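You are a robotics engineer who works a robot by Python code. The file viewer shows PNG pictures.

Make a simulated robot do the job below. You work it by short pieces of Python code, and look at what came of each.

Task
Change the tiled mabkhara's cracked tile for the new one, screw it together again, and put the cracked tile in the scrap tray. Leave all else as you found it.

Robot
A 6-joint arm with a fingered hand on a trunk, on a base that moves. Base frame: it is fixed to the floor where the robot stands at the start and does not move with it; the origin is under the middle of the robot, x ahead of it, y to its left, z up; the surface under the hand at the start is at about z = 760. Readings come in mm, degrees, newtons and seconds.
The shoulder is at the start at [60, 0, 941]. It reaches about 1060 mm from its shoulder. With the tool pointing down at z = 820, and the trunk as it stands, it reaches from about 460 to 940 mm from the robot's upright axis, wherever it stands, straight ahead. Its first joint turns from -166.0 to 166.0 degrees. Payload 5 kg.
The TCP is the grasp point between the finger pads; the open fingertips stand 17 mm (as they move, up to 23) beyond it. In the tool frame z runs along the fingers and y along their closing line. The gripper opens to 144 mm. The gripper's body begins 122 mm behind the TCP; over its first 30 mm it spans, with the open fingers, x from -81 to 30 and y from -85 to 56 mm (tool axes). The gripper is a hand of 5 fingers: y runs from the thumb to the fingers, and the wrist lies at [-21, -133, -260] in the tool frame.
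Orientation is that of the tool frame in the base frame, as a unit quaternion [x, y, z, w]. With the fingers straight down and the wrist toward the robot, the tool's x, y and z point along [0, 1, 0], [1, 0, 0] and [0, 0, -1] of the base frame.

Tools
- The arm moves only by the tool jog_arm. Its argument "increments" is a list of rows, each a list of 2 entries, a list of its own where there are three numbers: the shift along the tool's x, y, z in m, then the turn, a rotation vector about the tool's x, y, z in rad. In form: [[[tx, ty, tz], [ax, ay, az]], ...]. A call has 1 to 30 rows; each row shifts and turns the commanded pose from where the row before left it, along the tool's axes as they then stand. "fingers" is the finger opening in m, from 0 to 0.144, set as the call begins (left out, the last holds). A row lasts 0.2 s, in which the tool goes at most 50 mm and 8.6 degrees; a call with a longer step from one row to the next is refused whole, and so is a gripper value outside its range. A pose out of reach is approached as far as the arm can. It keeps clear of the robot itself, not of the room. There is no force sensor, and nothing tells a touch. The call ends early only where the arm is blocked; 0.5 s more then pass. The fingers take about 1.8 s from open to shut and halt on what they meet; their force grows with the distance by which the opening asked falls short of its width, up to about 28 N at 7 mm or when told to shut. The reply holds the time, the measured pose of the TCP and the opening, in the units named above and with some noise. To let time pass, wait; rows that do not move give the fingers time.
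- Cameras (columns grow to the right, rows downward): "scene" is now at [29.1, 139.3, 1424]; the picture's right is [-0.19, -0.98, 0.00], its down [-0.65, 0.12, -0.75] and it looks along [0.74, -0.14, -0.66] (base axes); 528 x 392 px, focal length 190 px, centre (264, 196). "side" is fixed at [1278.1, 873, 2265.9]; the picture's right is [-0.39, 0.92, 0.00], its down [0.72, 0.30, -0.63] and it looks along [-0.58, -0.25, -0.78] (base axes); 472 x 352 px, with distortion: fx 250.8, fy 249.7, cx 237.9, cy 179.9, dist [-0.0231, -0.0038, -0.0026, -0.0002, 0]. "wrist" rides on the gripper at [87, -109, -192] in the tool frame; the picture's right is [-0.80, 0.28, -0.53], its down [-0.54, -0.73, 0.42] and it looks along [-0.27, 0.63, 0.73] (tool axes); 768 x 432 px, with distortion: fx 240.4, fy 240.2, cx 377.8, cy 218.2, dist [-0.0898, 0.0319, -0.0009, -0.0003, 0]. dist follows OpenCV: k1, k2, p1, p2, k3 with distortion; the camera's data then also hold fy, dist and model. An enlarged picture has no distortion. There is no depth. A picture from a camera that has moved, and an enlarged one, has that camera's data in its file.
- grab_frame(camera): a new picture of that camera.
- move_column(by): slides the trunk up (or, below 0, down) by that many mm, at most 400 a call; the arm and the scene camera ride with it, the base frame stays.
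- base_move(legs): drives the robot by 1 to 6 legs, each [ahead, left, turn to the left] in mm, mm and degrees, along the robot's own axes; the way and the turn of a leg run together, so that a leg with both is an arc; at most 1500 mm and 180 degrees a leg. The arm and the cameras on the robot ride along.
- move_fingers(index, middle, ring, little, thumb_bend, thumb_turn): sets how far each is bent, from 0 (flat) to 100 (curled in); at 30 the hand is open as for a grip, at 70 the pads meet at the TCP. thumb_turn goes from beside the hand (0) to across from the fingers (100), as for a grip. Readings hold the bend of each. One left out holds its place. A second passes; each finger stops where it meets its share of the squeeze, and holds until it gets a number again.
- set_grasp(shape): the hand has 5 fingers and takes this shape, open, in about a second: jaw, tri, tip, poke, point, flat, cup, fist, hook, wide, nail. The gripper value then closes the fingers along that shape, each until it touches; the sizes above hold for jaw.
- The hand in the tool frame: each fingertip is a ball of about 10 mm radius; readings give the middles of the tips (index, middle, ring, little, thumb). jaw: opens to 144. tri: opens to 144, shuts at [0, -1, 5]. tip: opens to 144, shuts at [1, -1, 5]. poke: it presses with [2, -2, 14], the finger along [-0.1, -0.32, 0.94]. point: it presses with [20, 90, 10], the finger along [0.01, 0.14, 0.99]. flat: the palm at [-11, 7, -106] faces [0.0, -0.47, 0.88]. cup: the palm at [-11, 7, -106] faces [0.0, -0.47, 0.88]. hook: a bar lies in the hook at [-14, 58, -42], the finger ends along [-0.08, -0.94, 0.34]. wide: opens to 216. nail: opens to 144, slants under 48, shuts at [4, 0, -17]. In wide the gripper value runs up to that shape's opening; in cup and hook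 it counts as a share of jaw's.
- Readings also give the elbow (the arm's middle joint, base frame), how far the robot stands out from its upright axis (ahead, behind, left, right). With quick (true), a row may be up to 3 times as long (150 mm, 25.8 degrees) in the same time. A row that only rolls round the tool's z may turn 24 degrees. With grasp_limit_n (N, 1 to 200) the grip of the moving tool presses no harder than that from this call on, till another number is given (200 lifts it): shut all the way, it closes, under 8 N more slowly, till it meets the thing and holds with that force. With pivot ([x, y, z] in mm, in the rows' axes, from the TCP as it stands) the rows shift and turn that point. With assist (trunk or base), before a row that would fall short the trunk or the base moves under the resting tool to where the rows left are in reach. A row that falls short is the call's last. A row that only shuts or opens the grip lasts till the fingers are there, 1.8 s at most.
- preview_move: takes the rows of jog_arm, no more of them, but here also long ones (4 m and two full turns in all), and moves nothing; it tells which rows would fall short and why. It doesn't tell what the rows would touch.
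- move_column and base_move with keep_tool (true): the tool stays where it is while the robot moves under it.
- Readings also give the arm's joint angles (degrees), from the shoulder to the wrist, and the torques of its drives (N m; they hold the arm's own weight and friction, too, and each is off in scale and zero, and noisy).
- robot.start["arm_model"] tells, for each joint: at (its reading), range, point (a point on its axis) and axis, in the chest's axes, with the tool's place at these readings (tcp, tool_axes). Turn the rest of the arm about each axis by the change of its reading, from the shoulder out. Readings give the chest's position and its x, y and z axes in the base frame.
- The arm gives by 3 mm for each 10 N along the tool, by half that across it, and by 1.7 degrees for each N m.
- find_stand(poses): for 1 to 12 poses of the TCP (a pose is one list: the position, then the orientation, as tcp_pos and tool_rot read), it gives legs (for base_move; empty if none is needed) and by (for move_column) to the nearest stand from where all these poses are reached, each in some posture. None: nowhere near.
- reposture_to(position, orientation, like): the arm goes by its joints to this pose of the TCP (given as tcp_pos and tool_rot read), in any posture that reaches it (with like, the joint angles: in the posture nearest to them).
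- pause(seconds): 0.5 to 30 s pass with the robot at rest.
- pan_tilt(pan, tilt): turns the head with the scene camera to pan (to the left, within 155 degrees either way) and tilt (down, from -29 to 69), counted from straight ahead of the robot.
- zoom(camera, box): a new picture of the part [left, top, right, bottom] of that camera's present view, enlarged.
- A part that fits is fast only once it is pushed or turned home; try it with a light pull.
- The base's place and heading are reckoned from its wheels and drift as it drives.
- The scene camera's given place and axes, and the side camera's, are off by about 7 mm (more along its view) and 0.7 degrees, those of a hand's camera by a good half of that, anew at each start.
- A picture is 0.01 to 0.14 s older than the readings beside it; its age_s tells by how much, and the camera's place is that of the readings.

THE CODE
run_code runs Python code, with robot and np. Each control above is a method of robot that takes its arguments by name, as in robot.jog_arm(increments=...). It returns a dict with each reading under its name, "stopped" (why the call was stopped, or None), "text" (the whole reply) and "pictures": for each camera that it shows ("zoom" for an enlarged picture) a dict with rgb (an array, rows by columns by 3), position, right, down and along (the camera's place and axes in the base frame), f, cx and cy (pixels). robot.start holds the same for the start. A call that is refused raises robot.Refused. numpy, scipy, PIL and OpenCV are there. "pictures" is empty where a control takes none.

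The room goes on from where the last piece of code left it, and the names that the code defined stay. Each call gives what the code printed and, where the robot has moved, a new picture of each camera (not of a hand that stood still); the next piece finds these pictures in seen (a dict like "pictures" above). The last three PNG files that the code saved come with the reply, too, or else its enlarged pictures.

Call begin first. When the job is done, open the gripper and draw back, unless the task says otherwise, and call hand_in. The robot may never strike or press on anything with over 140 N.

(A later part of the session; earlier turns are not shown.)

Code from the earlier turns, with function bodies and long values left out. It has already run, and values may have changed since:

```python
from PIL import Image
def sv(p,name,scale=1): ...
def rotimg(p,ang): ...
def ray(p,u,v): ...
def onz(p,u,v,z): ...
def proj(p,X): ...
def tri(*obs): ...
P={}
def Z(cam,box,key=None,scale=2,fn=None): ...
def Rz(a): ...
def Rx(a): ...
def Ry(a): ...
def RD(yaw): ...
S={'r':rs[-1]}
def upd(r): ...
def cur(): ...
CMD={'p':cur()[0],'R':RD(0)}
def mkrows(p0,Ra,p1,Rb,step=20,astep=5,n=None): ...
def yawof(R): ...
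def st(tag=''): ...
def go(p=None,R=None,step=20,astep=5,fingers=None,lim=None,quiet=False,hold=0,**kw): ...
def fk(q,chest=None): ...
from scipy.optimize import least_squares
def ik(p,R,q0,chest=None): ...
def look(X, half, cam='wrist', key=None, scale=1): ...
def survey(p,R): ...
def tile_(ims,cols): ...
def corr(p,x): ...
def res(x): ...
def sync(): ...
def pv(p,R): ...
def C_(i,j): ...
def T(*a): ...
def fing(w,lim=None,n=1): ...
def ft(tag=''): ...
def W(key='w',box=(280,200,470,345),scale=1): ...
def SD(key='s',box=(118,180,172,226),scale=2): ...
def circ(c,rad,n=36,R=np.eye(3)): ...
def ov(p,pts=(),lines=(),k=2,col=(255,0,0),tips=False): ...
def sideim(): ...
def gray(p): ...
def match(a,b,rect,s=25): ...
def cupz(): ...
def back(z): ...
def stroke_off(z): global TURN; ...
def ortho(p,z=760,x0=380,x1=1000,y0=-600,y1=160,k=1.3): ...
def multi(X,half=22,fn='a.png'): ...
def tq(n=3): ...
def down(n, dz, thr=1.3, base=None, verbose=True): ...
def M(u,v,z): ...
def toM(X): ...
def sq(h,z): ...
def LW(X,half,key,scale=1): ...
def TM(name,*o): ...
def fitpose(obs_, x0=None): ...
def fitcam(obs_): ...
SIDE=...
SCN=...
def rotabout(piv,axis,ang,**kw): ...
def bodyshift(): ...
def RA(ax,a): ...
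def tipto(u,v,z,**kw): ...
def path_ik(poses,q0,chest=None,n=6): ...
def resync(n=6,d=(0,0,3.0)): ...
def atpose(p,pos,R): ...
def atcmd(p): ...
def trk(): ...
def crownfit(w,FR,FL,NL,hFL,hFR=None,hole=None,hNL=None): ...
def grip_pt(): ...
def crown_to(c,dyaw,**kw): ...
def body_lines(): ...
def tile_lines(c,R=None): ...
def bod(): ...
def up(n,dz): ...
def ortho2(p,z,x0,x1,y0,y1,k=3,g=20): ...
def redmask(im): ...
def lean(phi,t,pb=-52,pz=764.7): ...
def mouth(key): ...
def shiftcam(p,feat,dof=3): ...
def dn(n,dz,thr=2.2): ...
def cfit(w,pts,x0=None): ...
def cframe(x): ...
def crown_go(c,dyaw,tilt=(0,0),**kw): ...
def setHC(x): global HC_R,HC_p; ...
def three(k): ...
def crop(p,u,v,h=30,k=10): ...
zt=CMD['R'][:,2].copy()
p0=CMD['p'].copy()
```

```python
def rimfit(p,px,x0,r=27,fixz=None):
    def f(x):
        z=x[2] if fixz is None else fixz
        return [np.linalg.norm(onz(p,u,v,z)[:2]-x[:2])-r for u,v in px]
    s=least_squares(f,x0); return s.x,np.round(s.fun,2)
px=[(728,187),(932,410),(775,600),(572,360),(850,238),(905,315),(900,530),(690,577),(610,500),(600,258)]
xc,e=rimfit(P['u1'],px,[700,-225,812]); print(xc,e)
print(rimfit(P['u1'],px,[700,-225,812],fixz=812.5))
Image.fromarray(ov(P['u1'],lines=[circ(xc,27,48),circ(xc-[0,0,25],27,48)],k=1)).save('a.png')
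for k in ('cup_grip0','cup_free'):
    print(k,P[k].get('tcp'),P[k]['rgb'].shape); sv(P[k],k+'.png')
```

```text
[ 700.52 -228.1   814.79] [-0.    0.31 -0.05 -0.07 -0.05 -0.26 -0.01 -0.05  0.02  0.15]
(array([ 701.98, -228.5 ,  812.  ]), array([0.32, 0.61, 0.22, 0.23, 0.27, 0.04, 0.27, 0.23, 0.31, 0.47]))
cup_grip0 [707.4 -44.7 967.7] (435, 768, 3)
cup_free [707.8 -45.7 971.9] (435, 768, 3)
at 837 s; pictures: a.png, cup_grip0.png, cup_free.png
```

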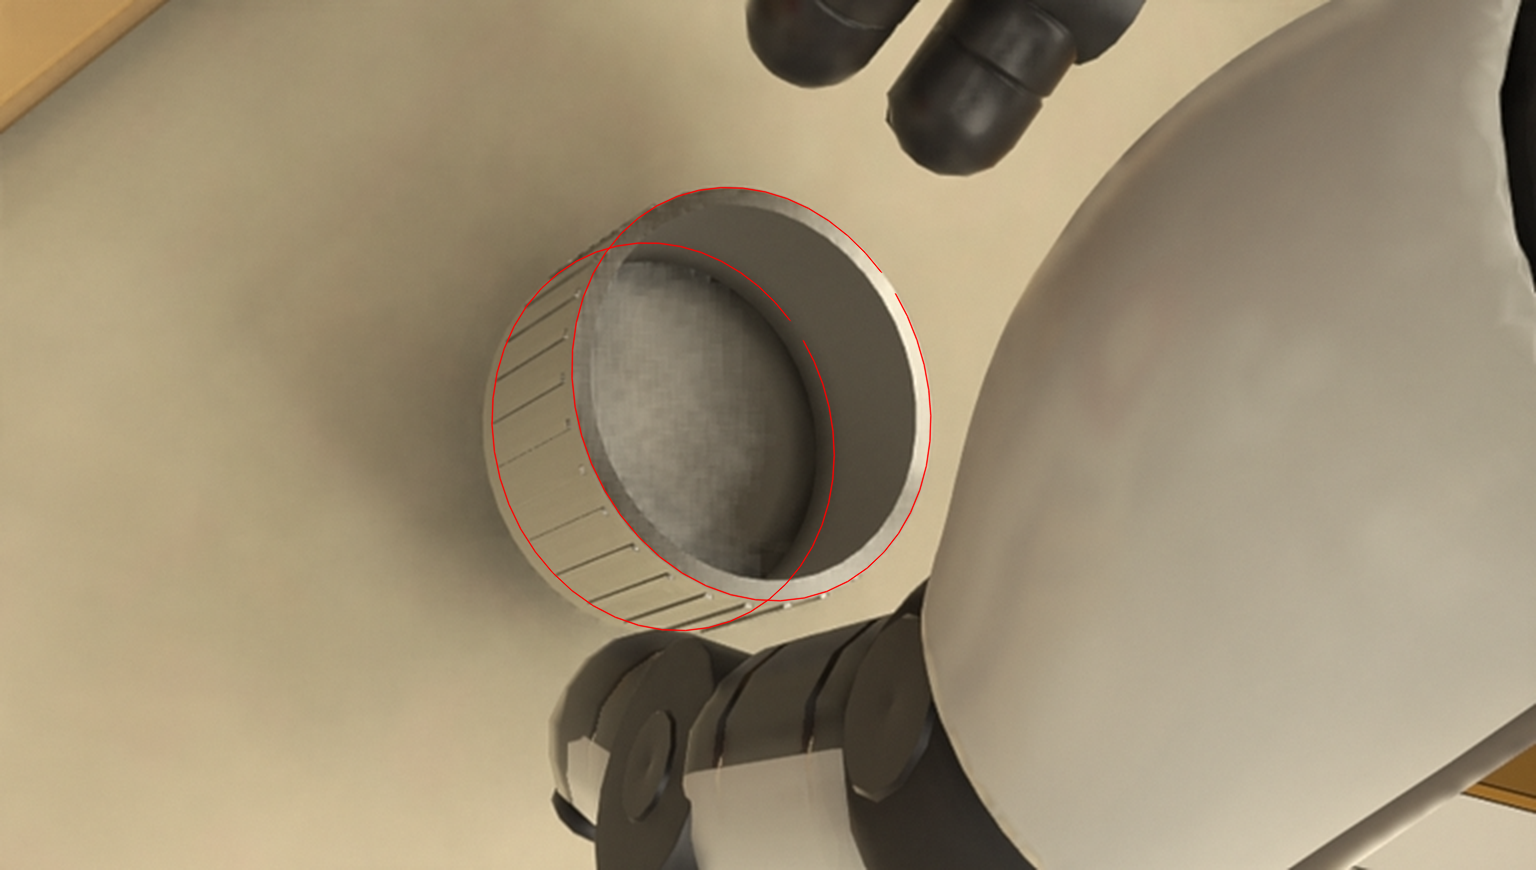

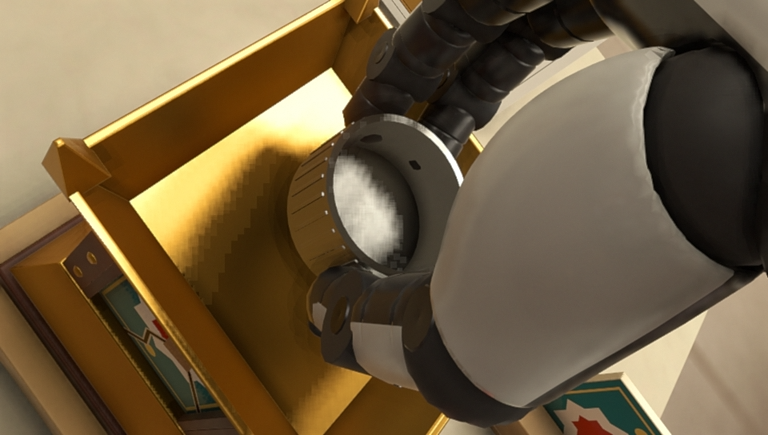

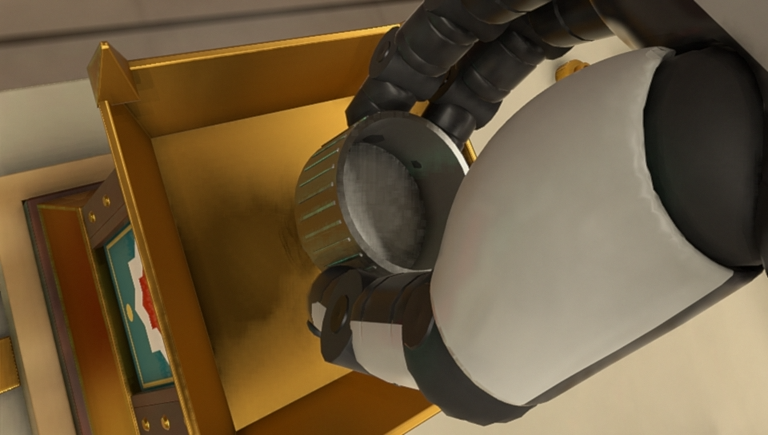

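```python
go([701.2,-227.8,825],RD(25),quiet=True)
go([701.2,-227.8,803],RD(25),step=6)
b1=tq(2)
fing(60); fing(0,lim=200); print(S['r']['width'],tq(2)-b1,S['r']['fingertips'])
CB=(325,225,415,315)
P['u2']=atcmd(W(None,CB,2))
go(CMD['p']+[0,0,20],step=4)
print(S['r']['width'],tq(2)-b1,S['r']['fingertips'])
P['u3']=atcmd(W(None,CB,2)); sv(P['u2'],'a.png'); sv(P['u3'],'b.png')
sv(Z('scene',(295,165,330,205),None,2),'c.png')
```

```text
t 839.0 p [ 701.9 -228.9  802.7] yaw 25.1 dP [ 0.7 -1.1 -0.3] dR [-0.1   0.06  0.07] w 74.4 tq [0.65, -33.16, -0.02, -15.78, 1.78, 0.19, 0.14] stop None
43.3 [-0.15  0.   -0.21 -0.31  0.12 -0.01 -0.03] [[12.0, 31.2, 6.1], [-12.3, 31.3, 6.3], [-36.4, -9.3, -90.8], [-51.7, -9.0, -99.0], [0.5, -33.3, 3.6]]
 t 844.1 p [ 702.5 -228.5  824. ] yaw 25.1 dP [ 1.3 -0.7  1. ] dR [0.   0.   0.07] w 42.6 tq [0.31, -32.48, -0.44, -16.4, 1.88, 0.26, 0.14] stop None
42.6 [-0.46  0.4  -0.32 -0.57  0.1  -0.01  0.02] [[12.0, 31.2, 6.1], [-12.3, 31.3, 6.3], [-34.9, -5.8, -92.3], [-52.9, -7.8, -100.1], [0.9, -32.4, 4.1]]
at 845 s; pictures: scene, wrist, side, a.png, b.png, c.png
```

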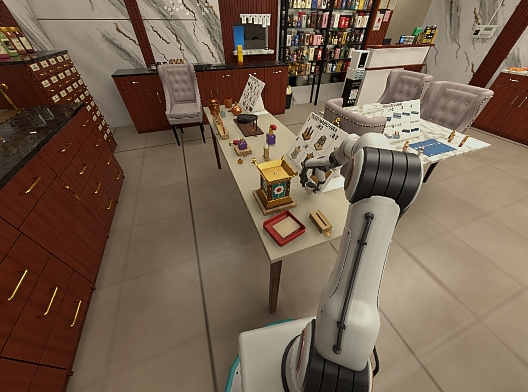

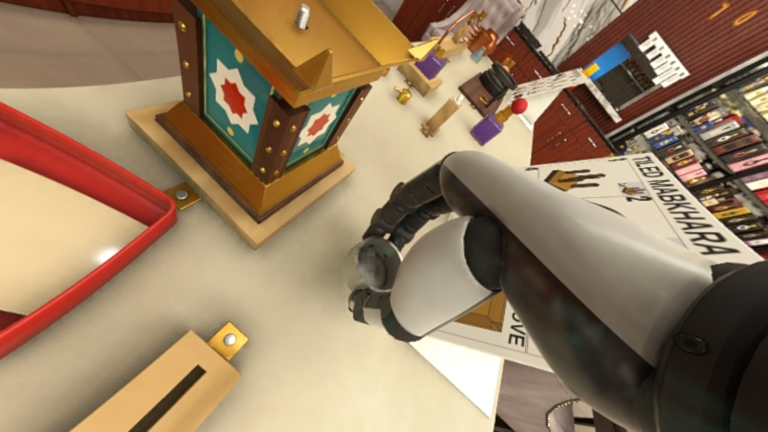

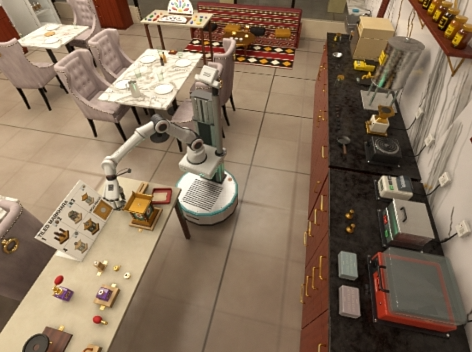

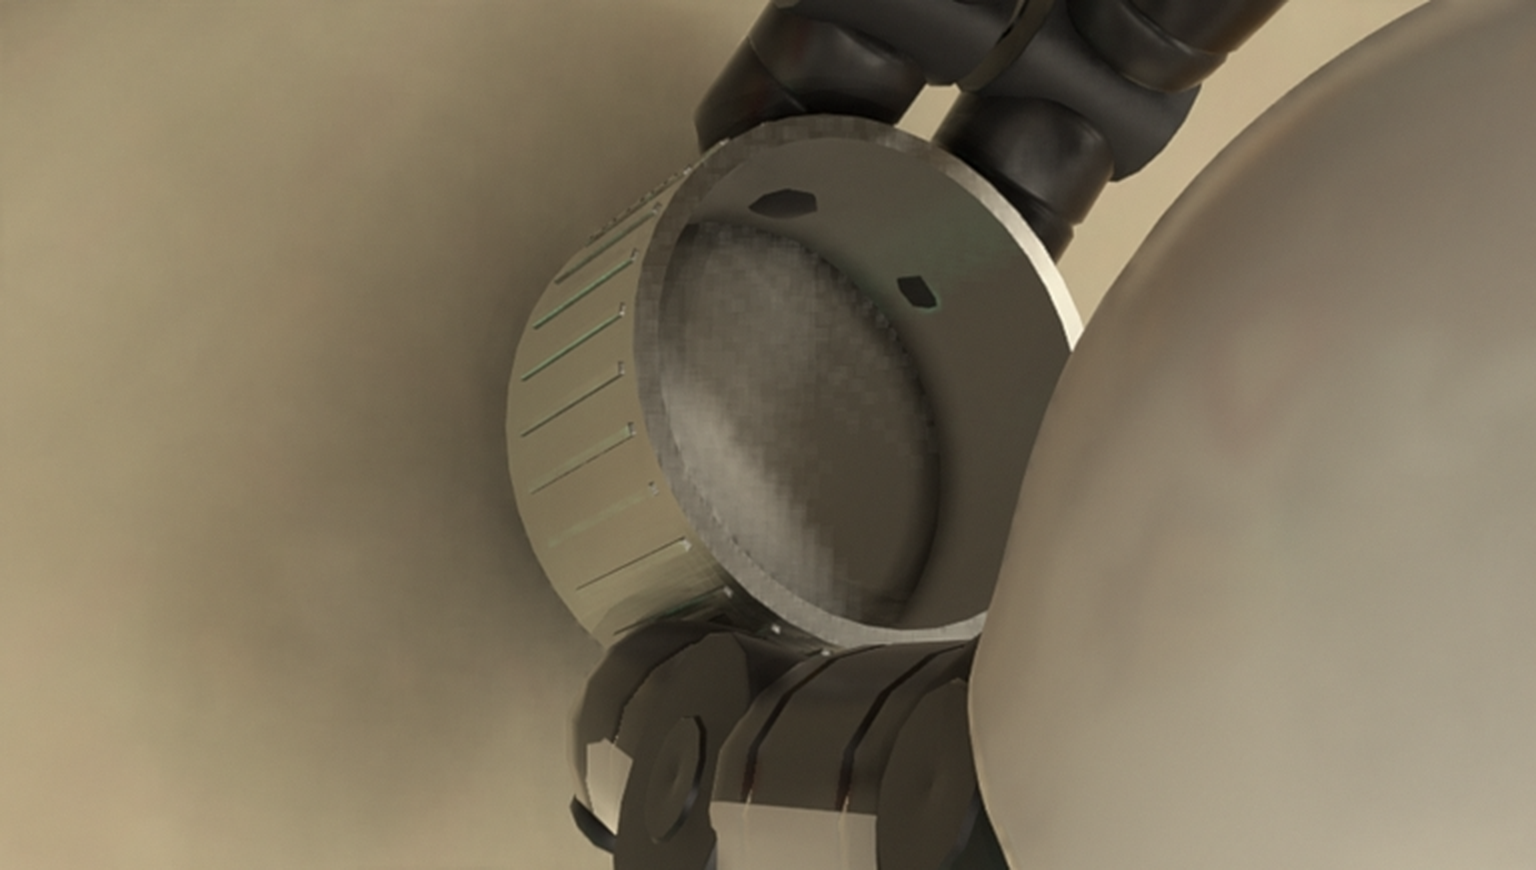

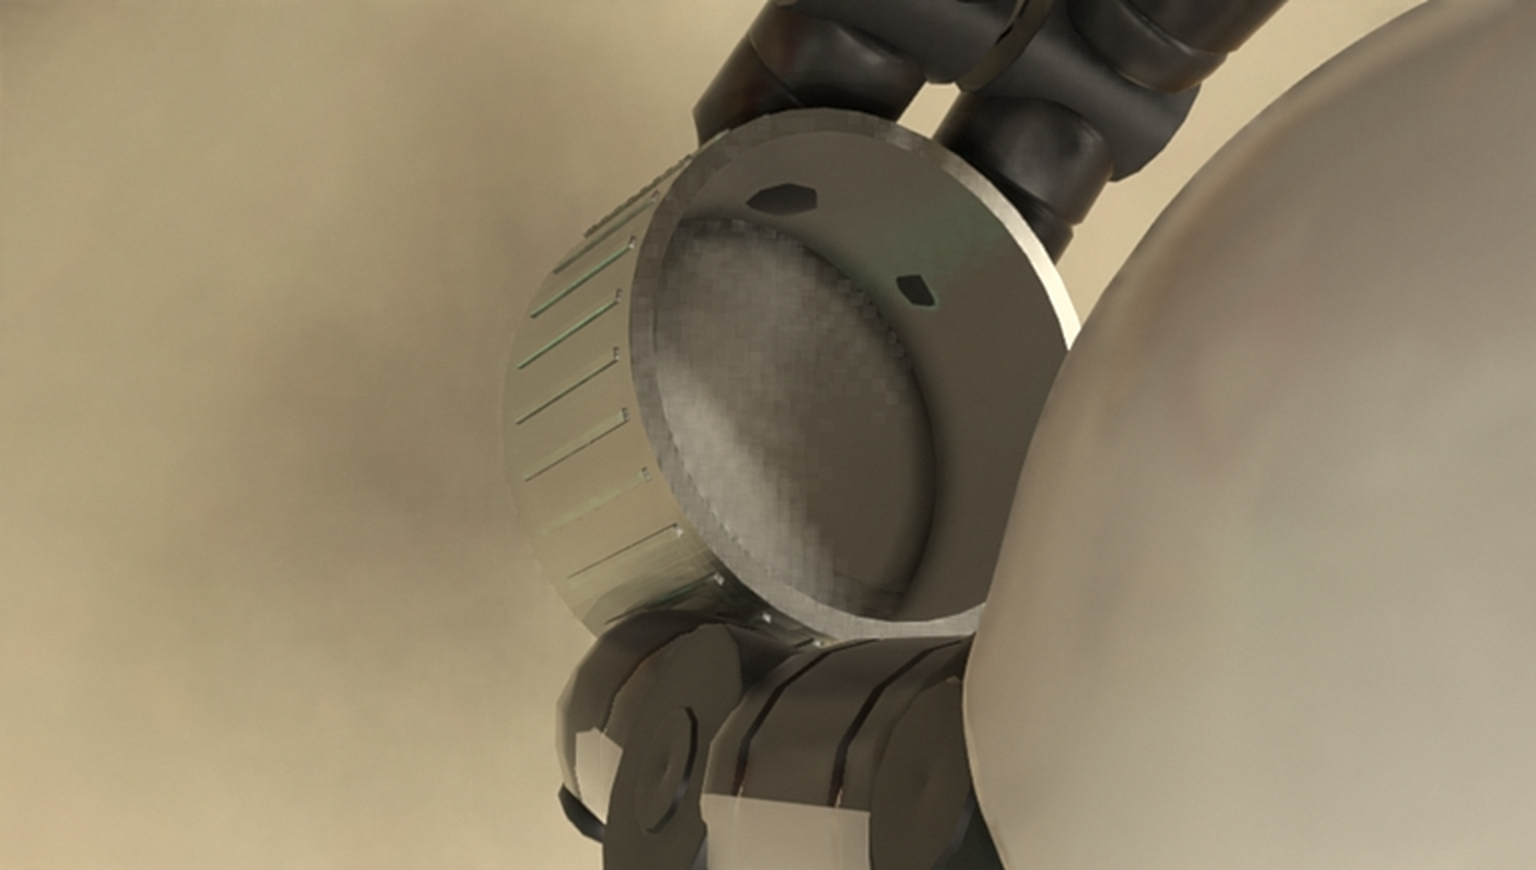

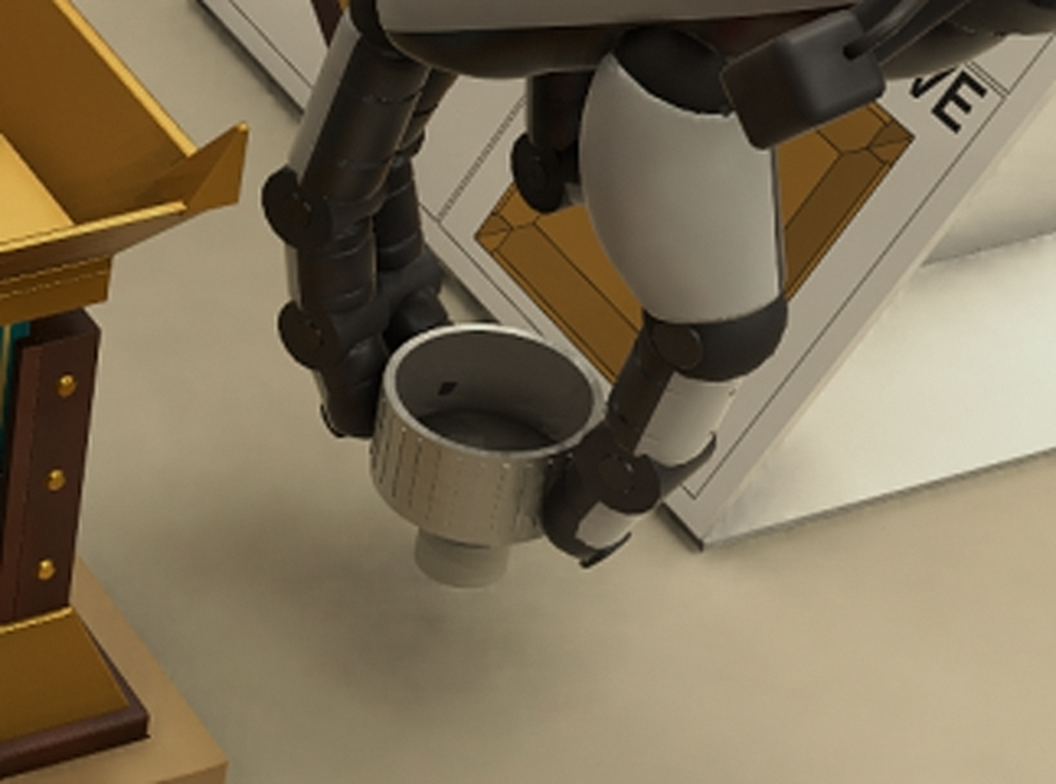

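```python
go([701.2,-227.8,1025],RD(25),step=15,quiet=True)
AX=M(-0.2,-1.0,0)[:2]; print(AX)
go([AX[0],AX[1],1025],RD(55),step=12,astep=3)
go([AX[0],AX[1],990],RD(55),step=8,quiet=True)
resync(6)
go([AX[0],AX[1],984],RD(55),step=4)
def cup3(k):
    P[k]=atcmd(W(None,CB,2)); P[k+'s']=corr(Z('side',(130,191,150,209),None,2),SIDE); P[k+'c']=corr(Z('scene',(263,148,288,178),None,2),SCN)
    sv(P[k],'a.png'); sv(P[k+'s'],'s.png'); sv(P[k+'c'],'c.png')
cup3('u4')
```

```text
[707.98 -45.12]
 t 851.4 p [ 708.5  -43.3 1025.1] yaw 54.7 dP [0.52 1.82 0.1 ] dR [-0.25 -0.04 -0.28] w 42.3 tq [0.86, -31.44, -0.36, -16.69, 2.51, 0.64, 0.19] stop None
resync [ 1.05  0.25 -0.45] [0.78 0.55 0.67] [-0.12  0.12  0.09]
 t 856.9 p [708.1 -45.  984.4] yaw 55.1 dP [0.12 0.12 0.4 ] dR [-0.07  0.14  0.09] w 42.1 tq [0.36, -31.92, -0.55, -16.34, 2.46, 0.58, 0.14] stop None
at 857 s; pictures: scene, wrist, side, a.png, s.png, c.png
```

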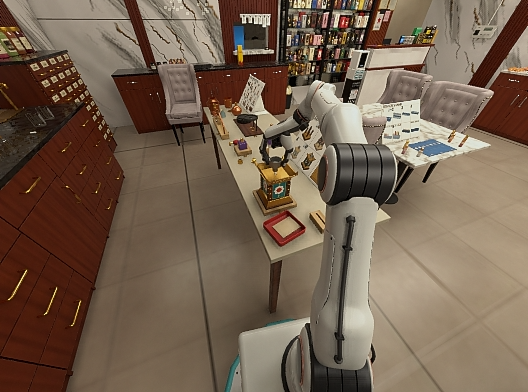

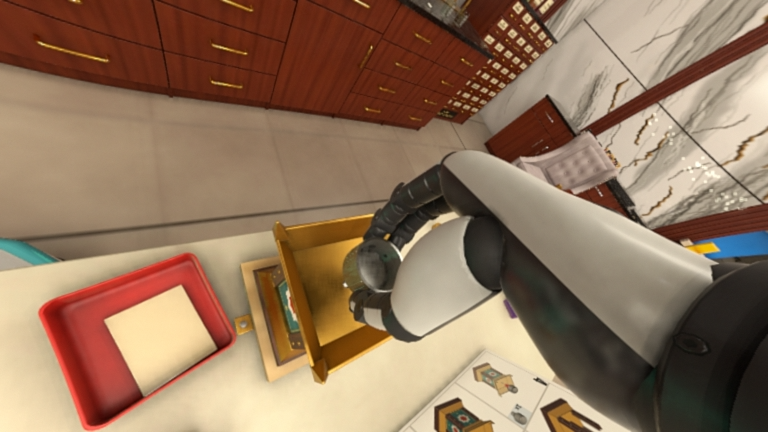

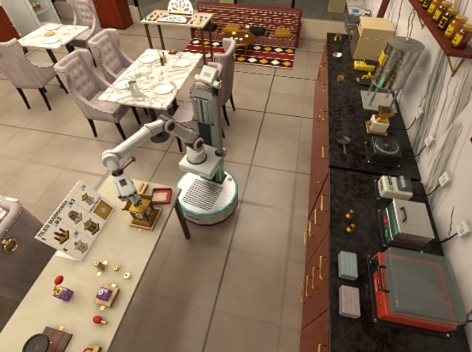

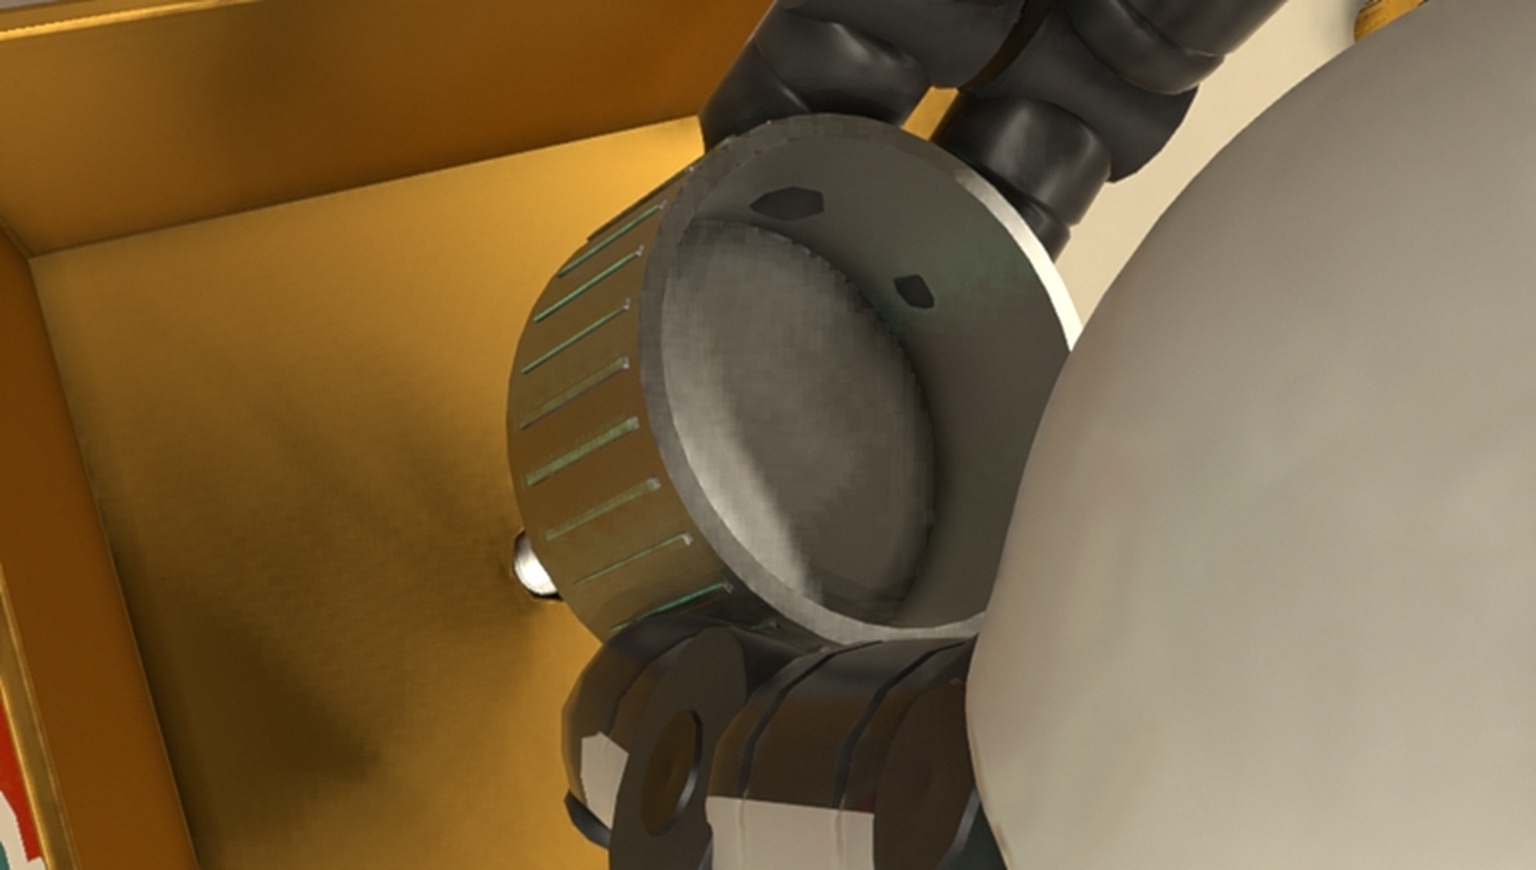

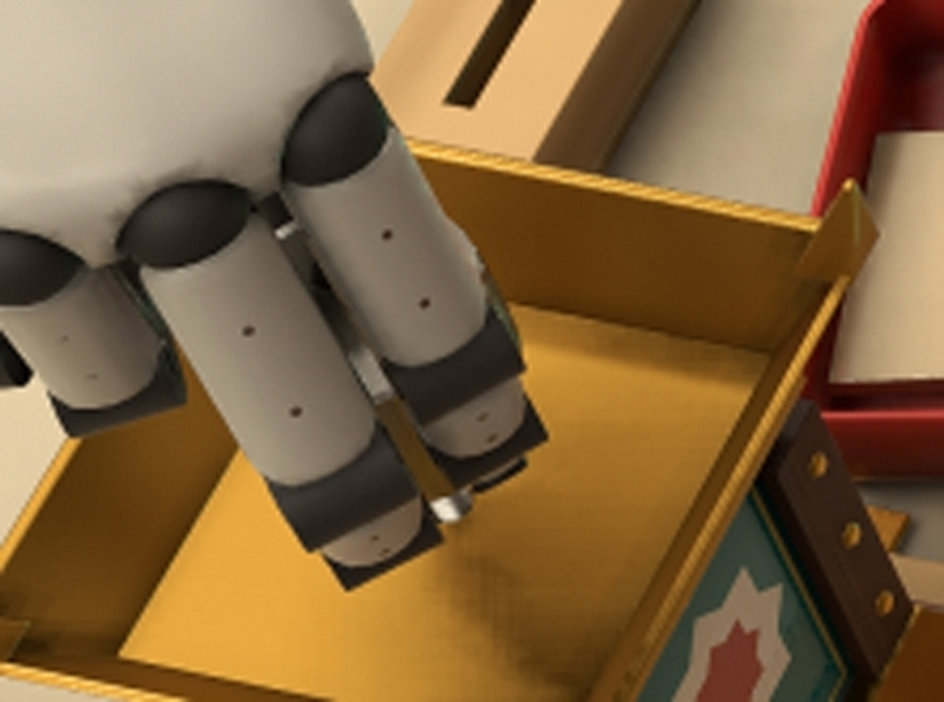

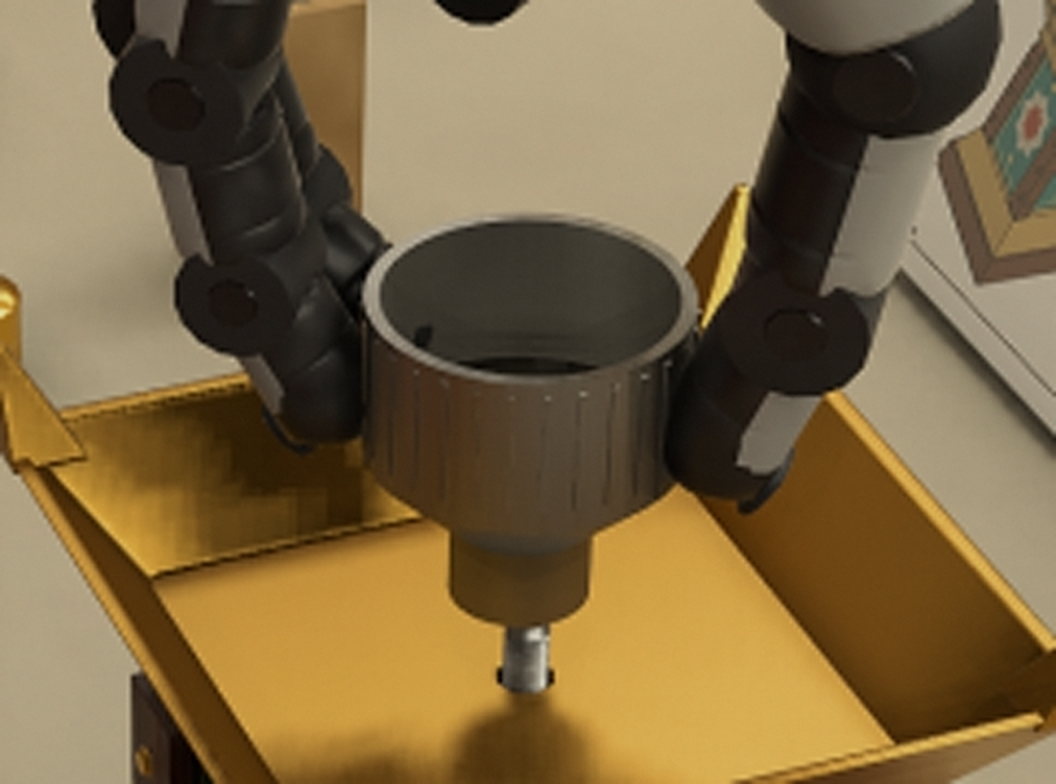

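```python
def dcirc(p,uv,c,a,r):
    o,d=ray(p,*uv); t=((c-o)@a)/(d@a); return np.linalg.norm(o+t*d-c)-r
def axis_(x): 
    a=np.array([np.radians(x[3]),np.radians(x[4]),1.]); return a/np.linalg.norm(a)
def cupfit(obs,x0,hb=None):
    # obs: (pic, uv, depth below rim, radius)
    def f(x):
        a=axis_(x); return [dcirc(p,uv,x[:3]-a*(h if h is not None else (x[5] if hb is None else hb)),a,r) for p,uv,h,r in obs]
    s=least_squares(f,x0); return s.x,np.round(s.fun,2)
w=P['u1']
o=[(w,q,0,27) for q in px]+[(w,q,None,27) for q in [(483,430),(497,355),(492,490),(530,560),(580,607)]]
print(cupfit(o,[700,-228,814,0,0,27]))
def f(h): return [dcirc(w,q,xc-[0,0,h[0]],np.array([0,0,1.]),27) for q in [(483,430),(497,355),(492,490),(530,560),(580,607)]]
HB=least_squares(f,[27.]).x[0]; print(HB,f([HB]))
w=P['u4']; c=P['u4c']
ow=[(w,q,0,27) for q in [(830,113),(900,128),(980,176),(1050,260),(1082,328),(639,340),(652,450),(700,548),(780,618),(860,642),(668,200)]]+[(w,q,None,27) for q in [(506,420),(518,340),(516,500),(550,575),(595,635)]]
xw,e=cupfit(ow,[708,-45,995,0,0,27],hb=HB); print('wrist',xw,e, xw[:3]-53*axis_(xw))
oc=[(c,q,0,27) for q in [(361,298),(700,300),(530,213),(530,394),(410,238),(650,240),(415,366),(645,368)]]+[(c,q,53,11.3) for q in [(449,587),(590,589),(520,626),(470,614),(568,616)]]
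xs,e=cupfit(oc,[708,-45,995,0,0,27],hb=HB); print('scene',xs,e, xs[:3]-53*axis_(xs))
xb_,e=cupfit(ow+oc,[708,-45,995,0,0,27],hb=HB); print('both',xb_,e, xb_[:3]-53*axis_(xb_))
print('stud scene',onz(c,525.5,677,923),onz(c,527,632,934))
print('floor corner wrist',toM(onz(w,33,258,923)),'scene',toM(onz(c,155,578,923)))
Image.fromarray(ov(w,lines=[circ(np.r_[AX,923],4,24),circ(np.r_[AX,923],5,24)],k=1)).save('a.png')
```

```text
(array([ 700.52, -228.08,  814.79,    0.17,    0.57,   27.86]), array([ 0.07,  0.24,  0.01, -0.14,  0.05, -0.25, -0.08,  0.04,  0.05,  0.07,  0.08, -0.16,  0.17, -0.11, -0.06]))
27.861918549500388 [np.float64(0.032072779323232936), np.float64(-0.2818917563556411), np.float64(0.16881868050007398), np.float64(-0.05899629469927348), np.float64(0.047786051665507756)]
wrist [708.91 -43.54 995.08  -0.16  -0.66  27.  ] [-0.01 -0.09 -0.06 -0.    0.18 -0.66  0.09  0.57  0.2  -0.74  0.12  0.01  0.04  0.12 -0.06  0.13] [709.06 -42.93 942.08]
scene [ 682.54  -37.75 1011.92    0.55    0.18   27.  ] [-0.69 -0.48  0.31  0.62 -0.25  0.1  -0.39 -0.68  0.26  0.09  0.13  0.22  0.08] [682.03 -37.92 958.92]
both [708.38 -43.9  995.58   0.39   0.49  27.  ] [ 0.4   0.5   0.63  0.58  0.59 -0.78  0.02  0.53  0.11 -0.92  0.04 -0.31 -0.06 -0.35 -0.67 -0.58 -0.21  1.22  2.12  0.67  1.07  2.05 -0.6   0.15  0.72  1.17
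  3.01  2.28  2.63] [708.02 -44.35 942.58]
stud scene [706.66 -46.   923.  ] [704.28 -45.3  934.  ]
floor corner wrist [-50.42  48.41 923.  ] scene [ 49.87  47.08 923.  ]
at 857 s; pictures: a.png
```

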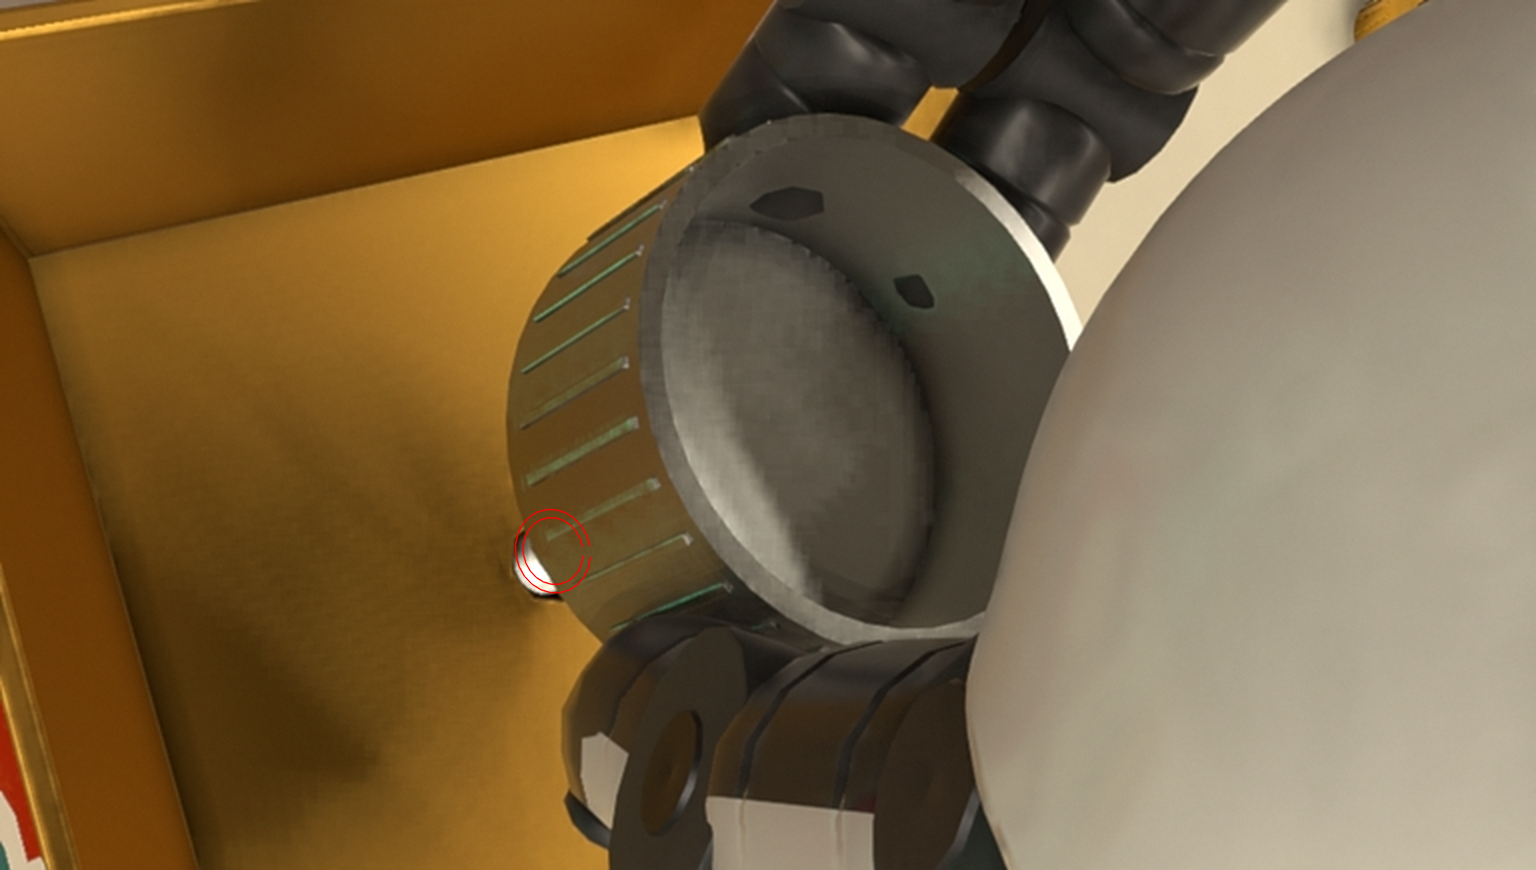

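```python
A2=AX+[-0.6,-1.6]
go([A2[0],A2[1],980],RD(55),step=3,quiet=True)
ref=SD(None); b1=tq(3)
for z in (978,976.5,975,973.5,972,971,970):
    go([A2[0],A2[1],z],step=3,quiet=True); d=tq(2)-b1; a=bod(); print(z,cur()[0],d[[0,1,3,4,5]],a,S['r']['width'])
    if d[1]>2.0 or np.abs(a).max()>1: break
cup3('u5')
```

```text
978 [706.6 -46.5 978.8] [0.01 0.19 0.08 0.02 0.01] [-0.  0.] 42.1
976.5 [706.4 -46.  976.4] [-0.18  0.33  0.55 -0.04  0.03] [-0. -0.] 42.3
975 [706.9 -45.6 975.9] [ 0.23  0.1   0.71 -0.1   0.12] [-0. -0.] 42.3
973.5 [706.4 -44.5 972.5] [ 0.04  0.45 -0.04  0.    0.05] [-0. -0.] 42.3
972 [705.5 -46.  973.2] [ 0.21  0.32  0.27 -0.06  0.03] [-0. -0.] 42.3
971 [706.3 -46.2 971.2] [-0.1   0.15  0.26 -0.07  0.09] [ 0. -0.] 42.3
970 [707.1 -47.4 970.1] [-0.1   0.9   0.88 -0.13  0.46] [ 0. -0.] 42.3
at 866 s; pictures: scene, wrist, side, a.png, s.png, c.png
```

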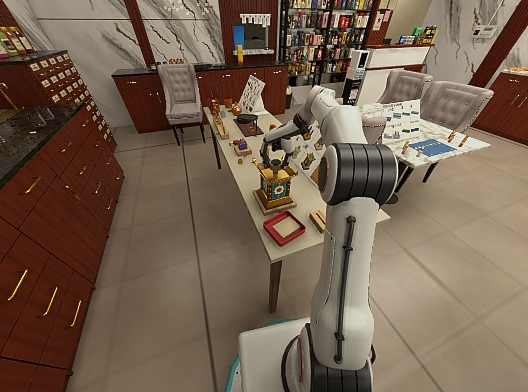

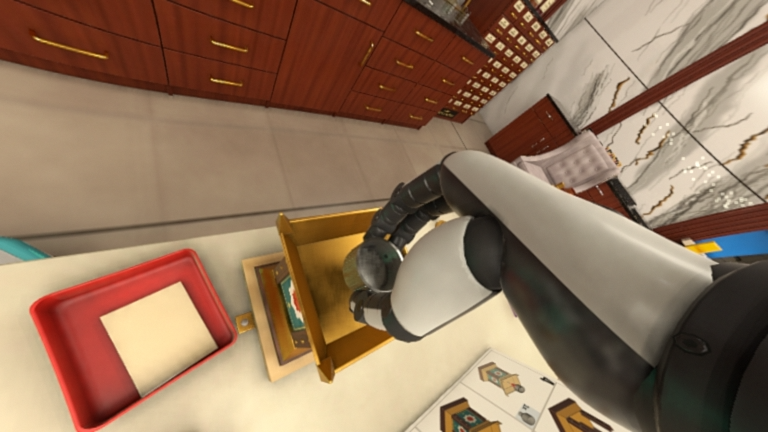

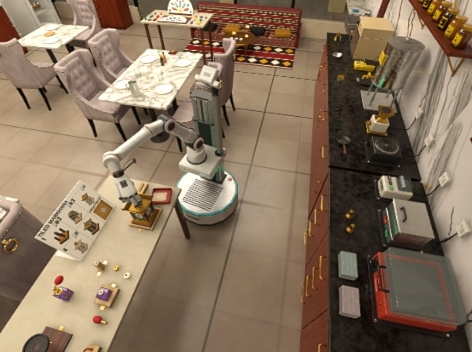

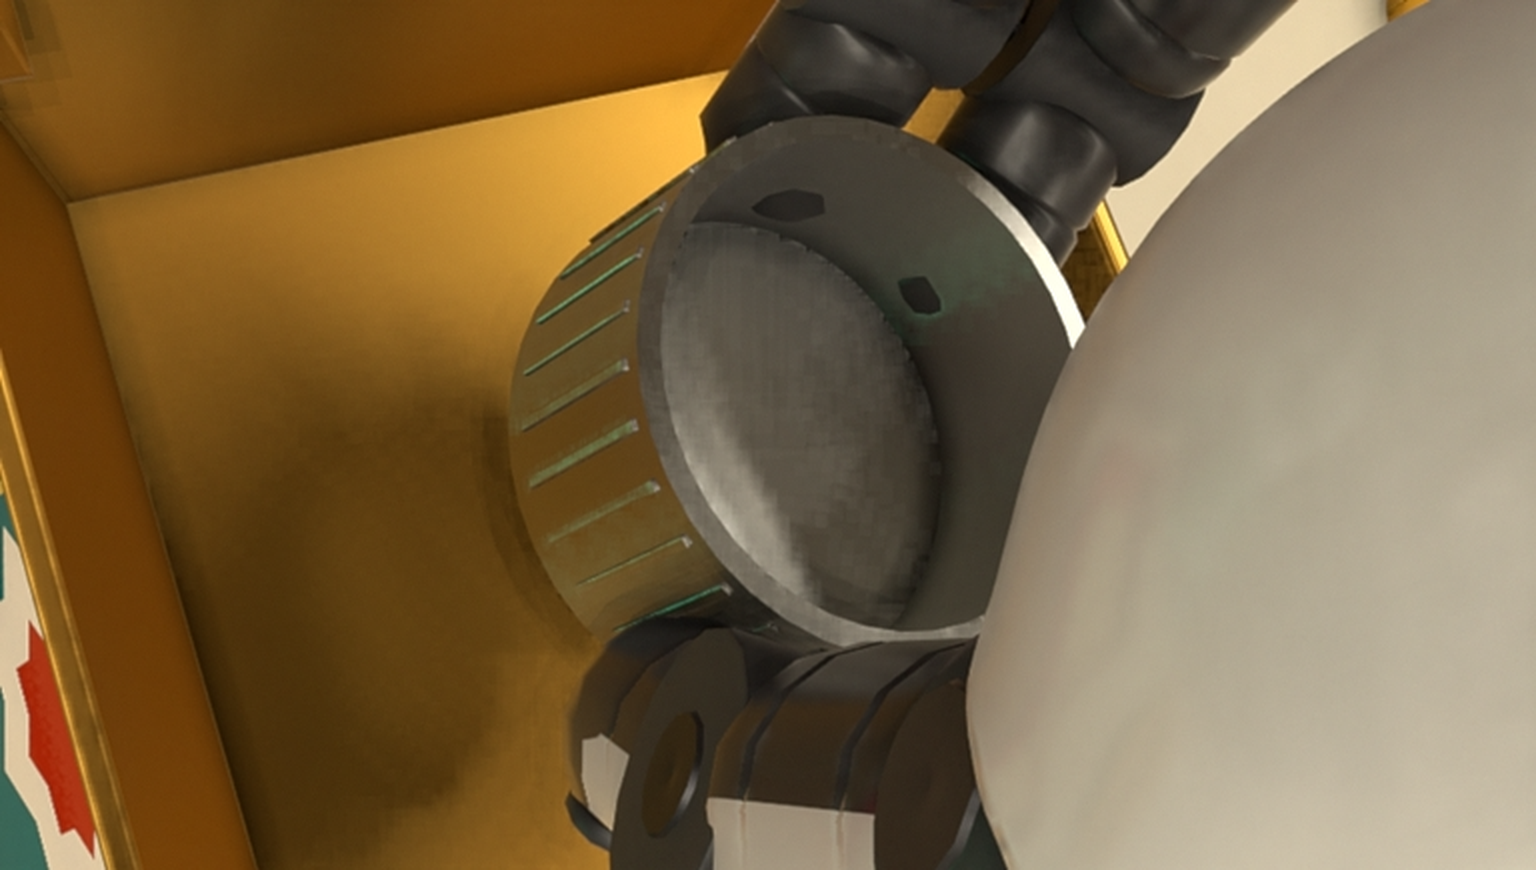

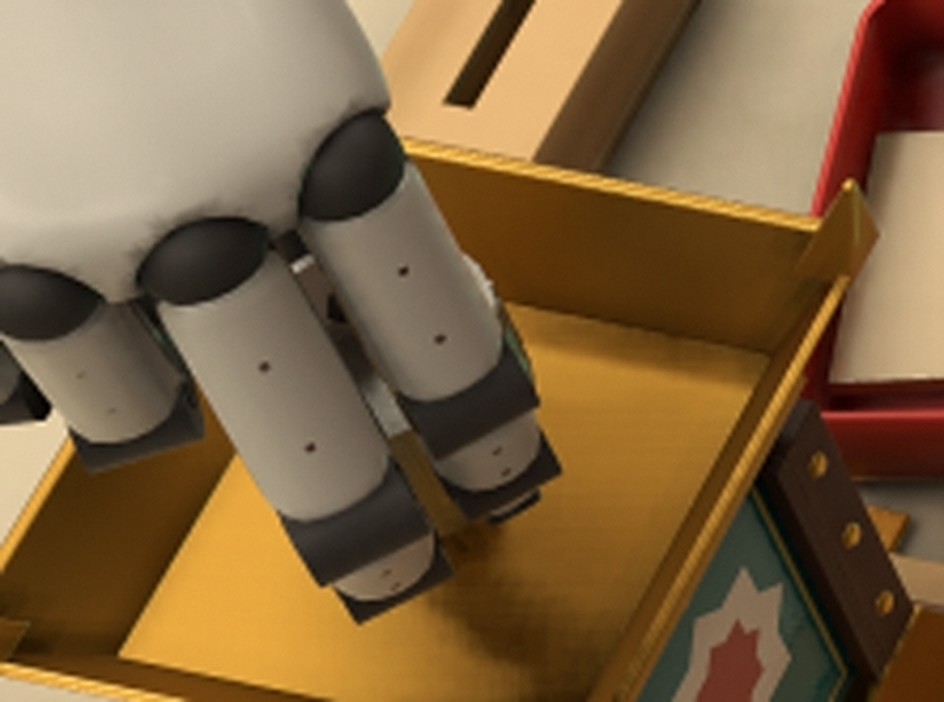

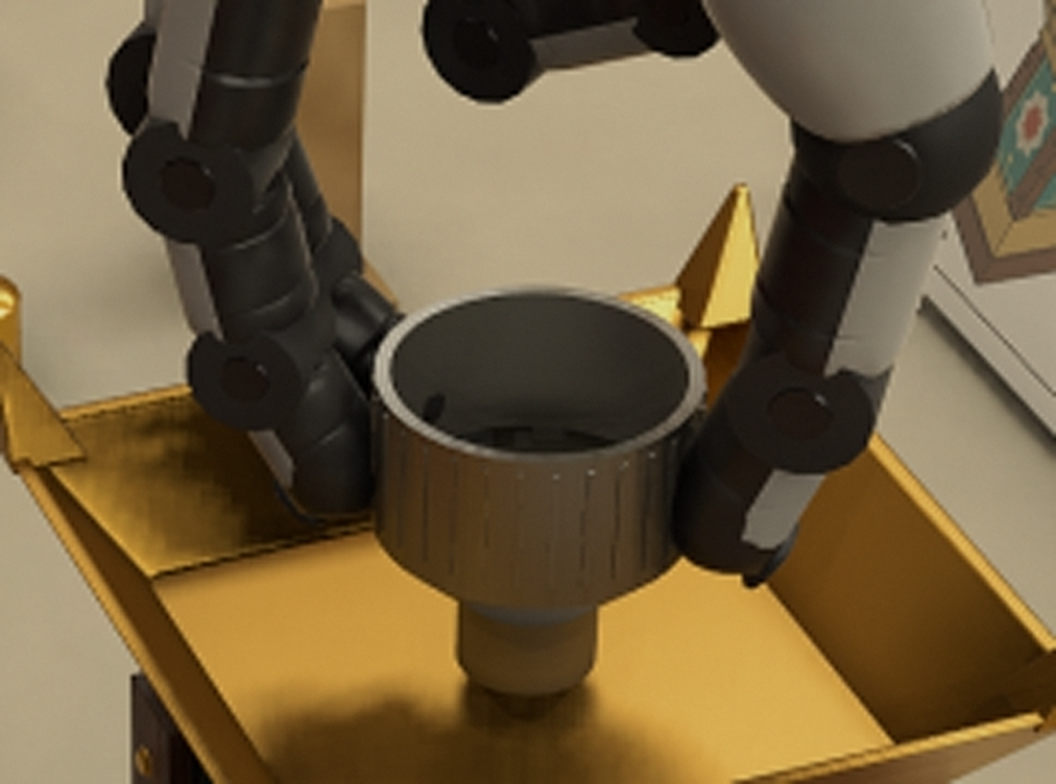

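```python
AXC=np.array([708.0,-45.6]); OFF=np.array([0,1.1,0])
def cpose(yaw,z): R=RD(yaw); return np.r_[AXC,z]-R@OFF,R
def turn(y0,y1,z0,z1,astep=5,**kw):
    n=int(np.ceil(abs(y1-y0)/astep)); rows=[]; p,R=CMD['p'],CMD['R']
    for i in range(1,n+1):
        q,Q=cpose(y0+(y1-y0)*i/n,z0+(z1-z0)*i/n); rows+=mkrows(p,R,q,Q,n=1); p,R=q,Q
    r=upd(robot.jog_arm(increments=rows,**kw))
    if r['stopped']: print('STOPPED',r['stopped']); CMD['p'],CMD['R']=cur(); raise RuntimeError('stopped')
    CMD['p'],CMD['R']=p,R
go(*cpose(55,969),quiet=True); print(tq(2)-b1)
for y0,y1 in ((55,20),(20,-20),(-20,-55)):
    turn(y0,y1,CMD['p'][2],CMD['p'][2]-0.15,astep=4); st(); print(bod())
print(cupz())
cup3('u6'); sv(SD(None),'s.png')
```

```text
[ 0.21  1.38 -0.1   1.15 -0.49  0.12 -0.04]
 t 868.7 p [707.2 -44.8 969.9] yaw 19.7 dP [0.23 1.18 1.05] dR [ 0.09 -0.07 -0.3 ] w 42.2 tq [-0.37, -27.7, -0.11, -15.72, 1.4, -0.27, 0.17] stop None
[ 0. -0.]
 t 871.2 p [706.9 -45.  969.7] yaw -20.2 dP [-0.07  0.22  1.  ] dR [-0.06 -0.32 -0.2 ] w 42.1 tq [-2.35, -24.52, 0.03, -16.2, 0.03, -1.13, 0.25] stop None
[ 0.1 -0. ]
 t 873.3 p [706.9 -44.6 969.7] yaw -55.2 dP [-0.47  0.1   1.15] dR [ 0.29 -0.15 -0.2 ] w 42.0 tq [-2.58, -27.47, -0.73, -16.99, -1.49, -1.74, 0.33] stop None
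[ 0.1 -0. ]
(5.98, array([-4.24, -8.35], dtype=float32), 0.91)
at 873 s; pictures: scene, wrist, side, a.png, c.png, s.png
```

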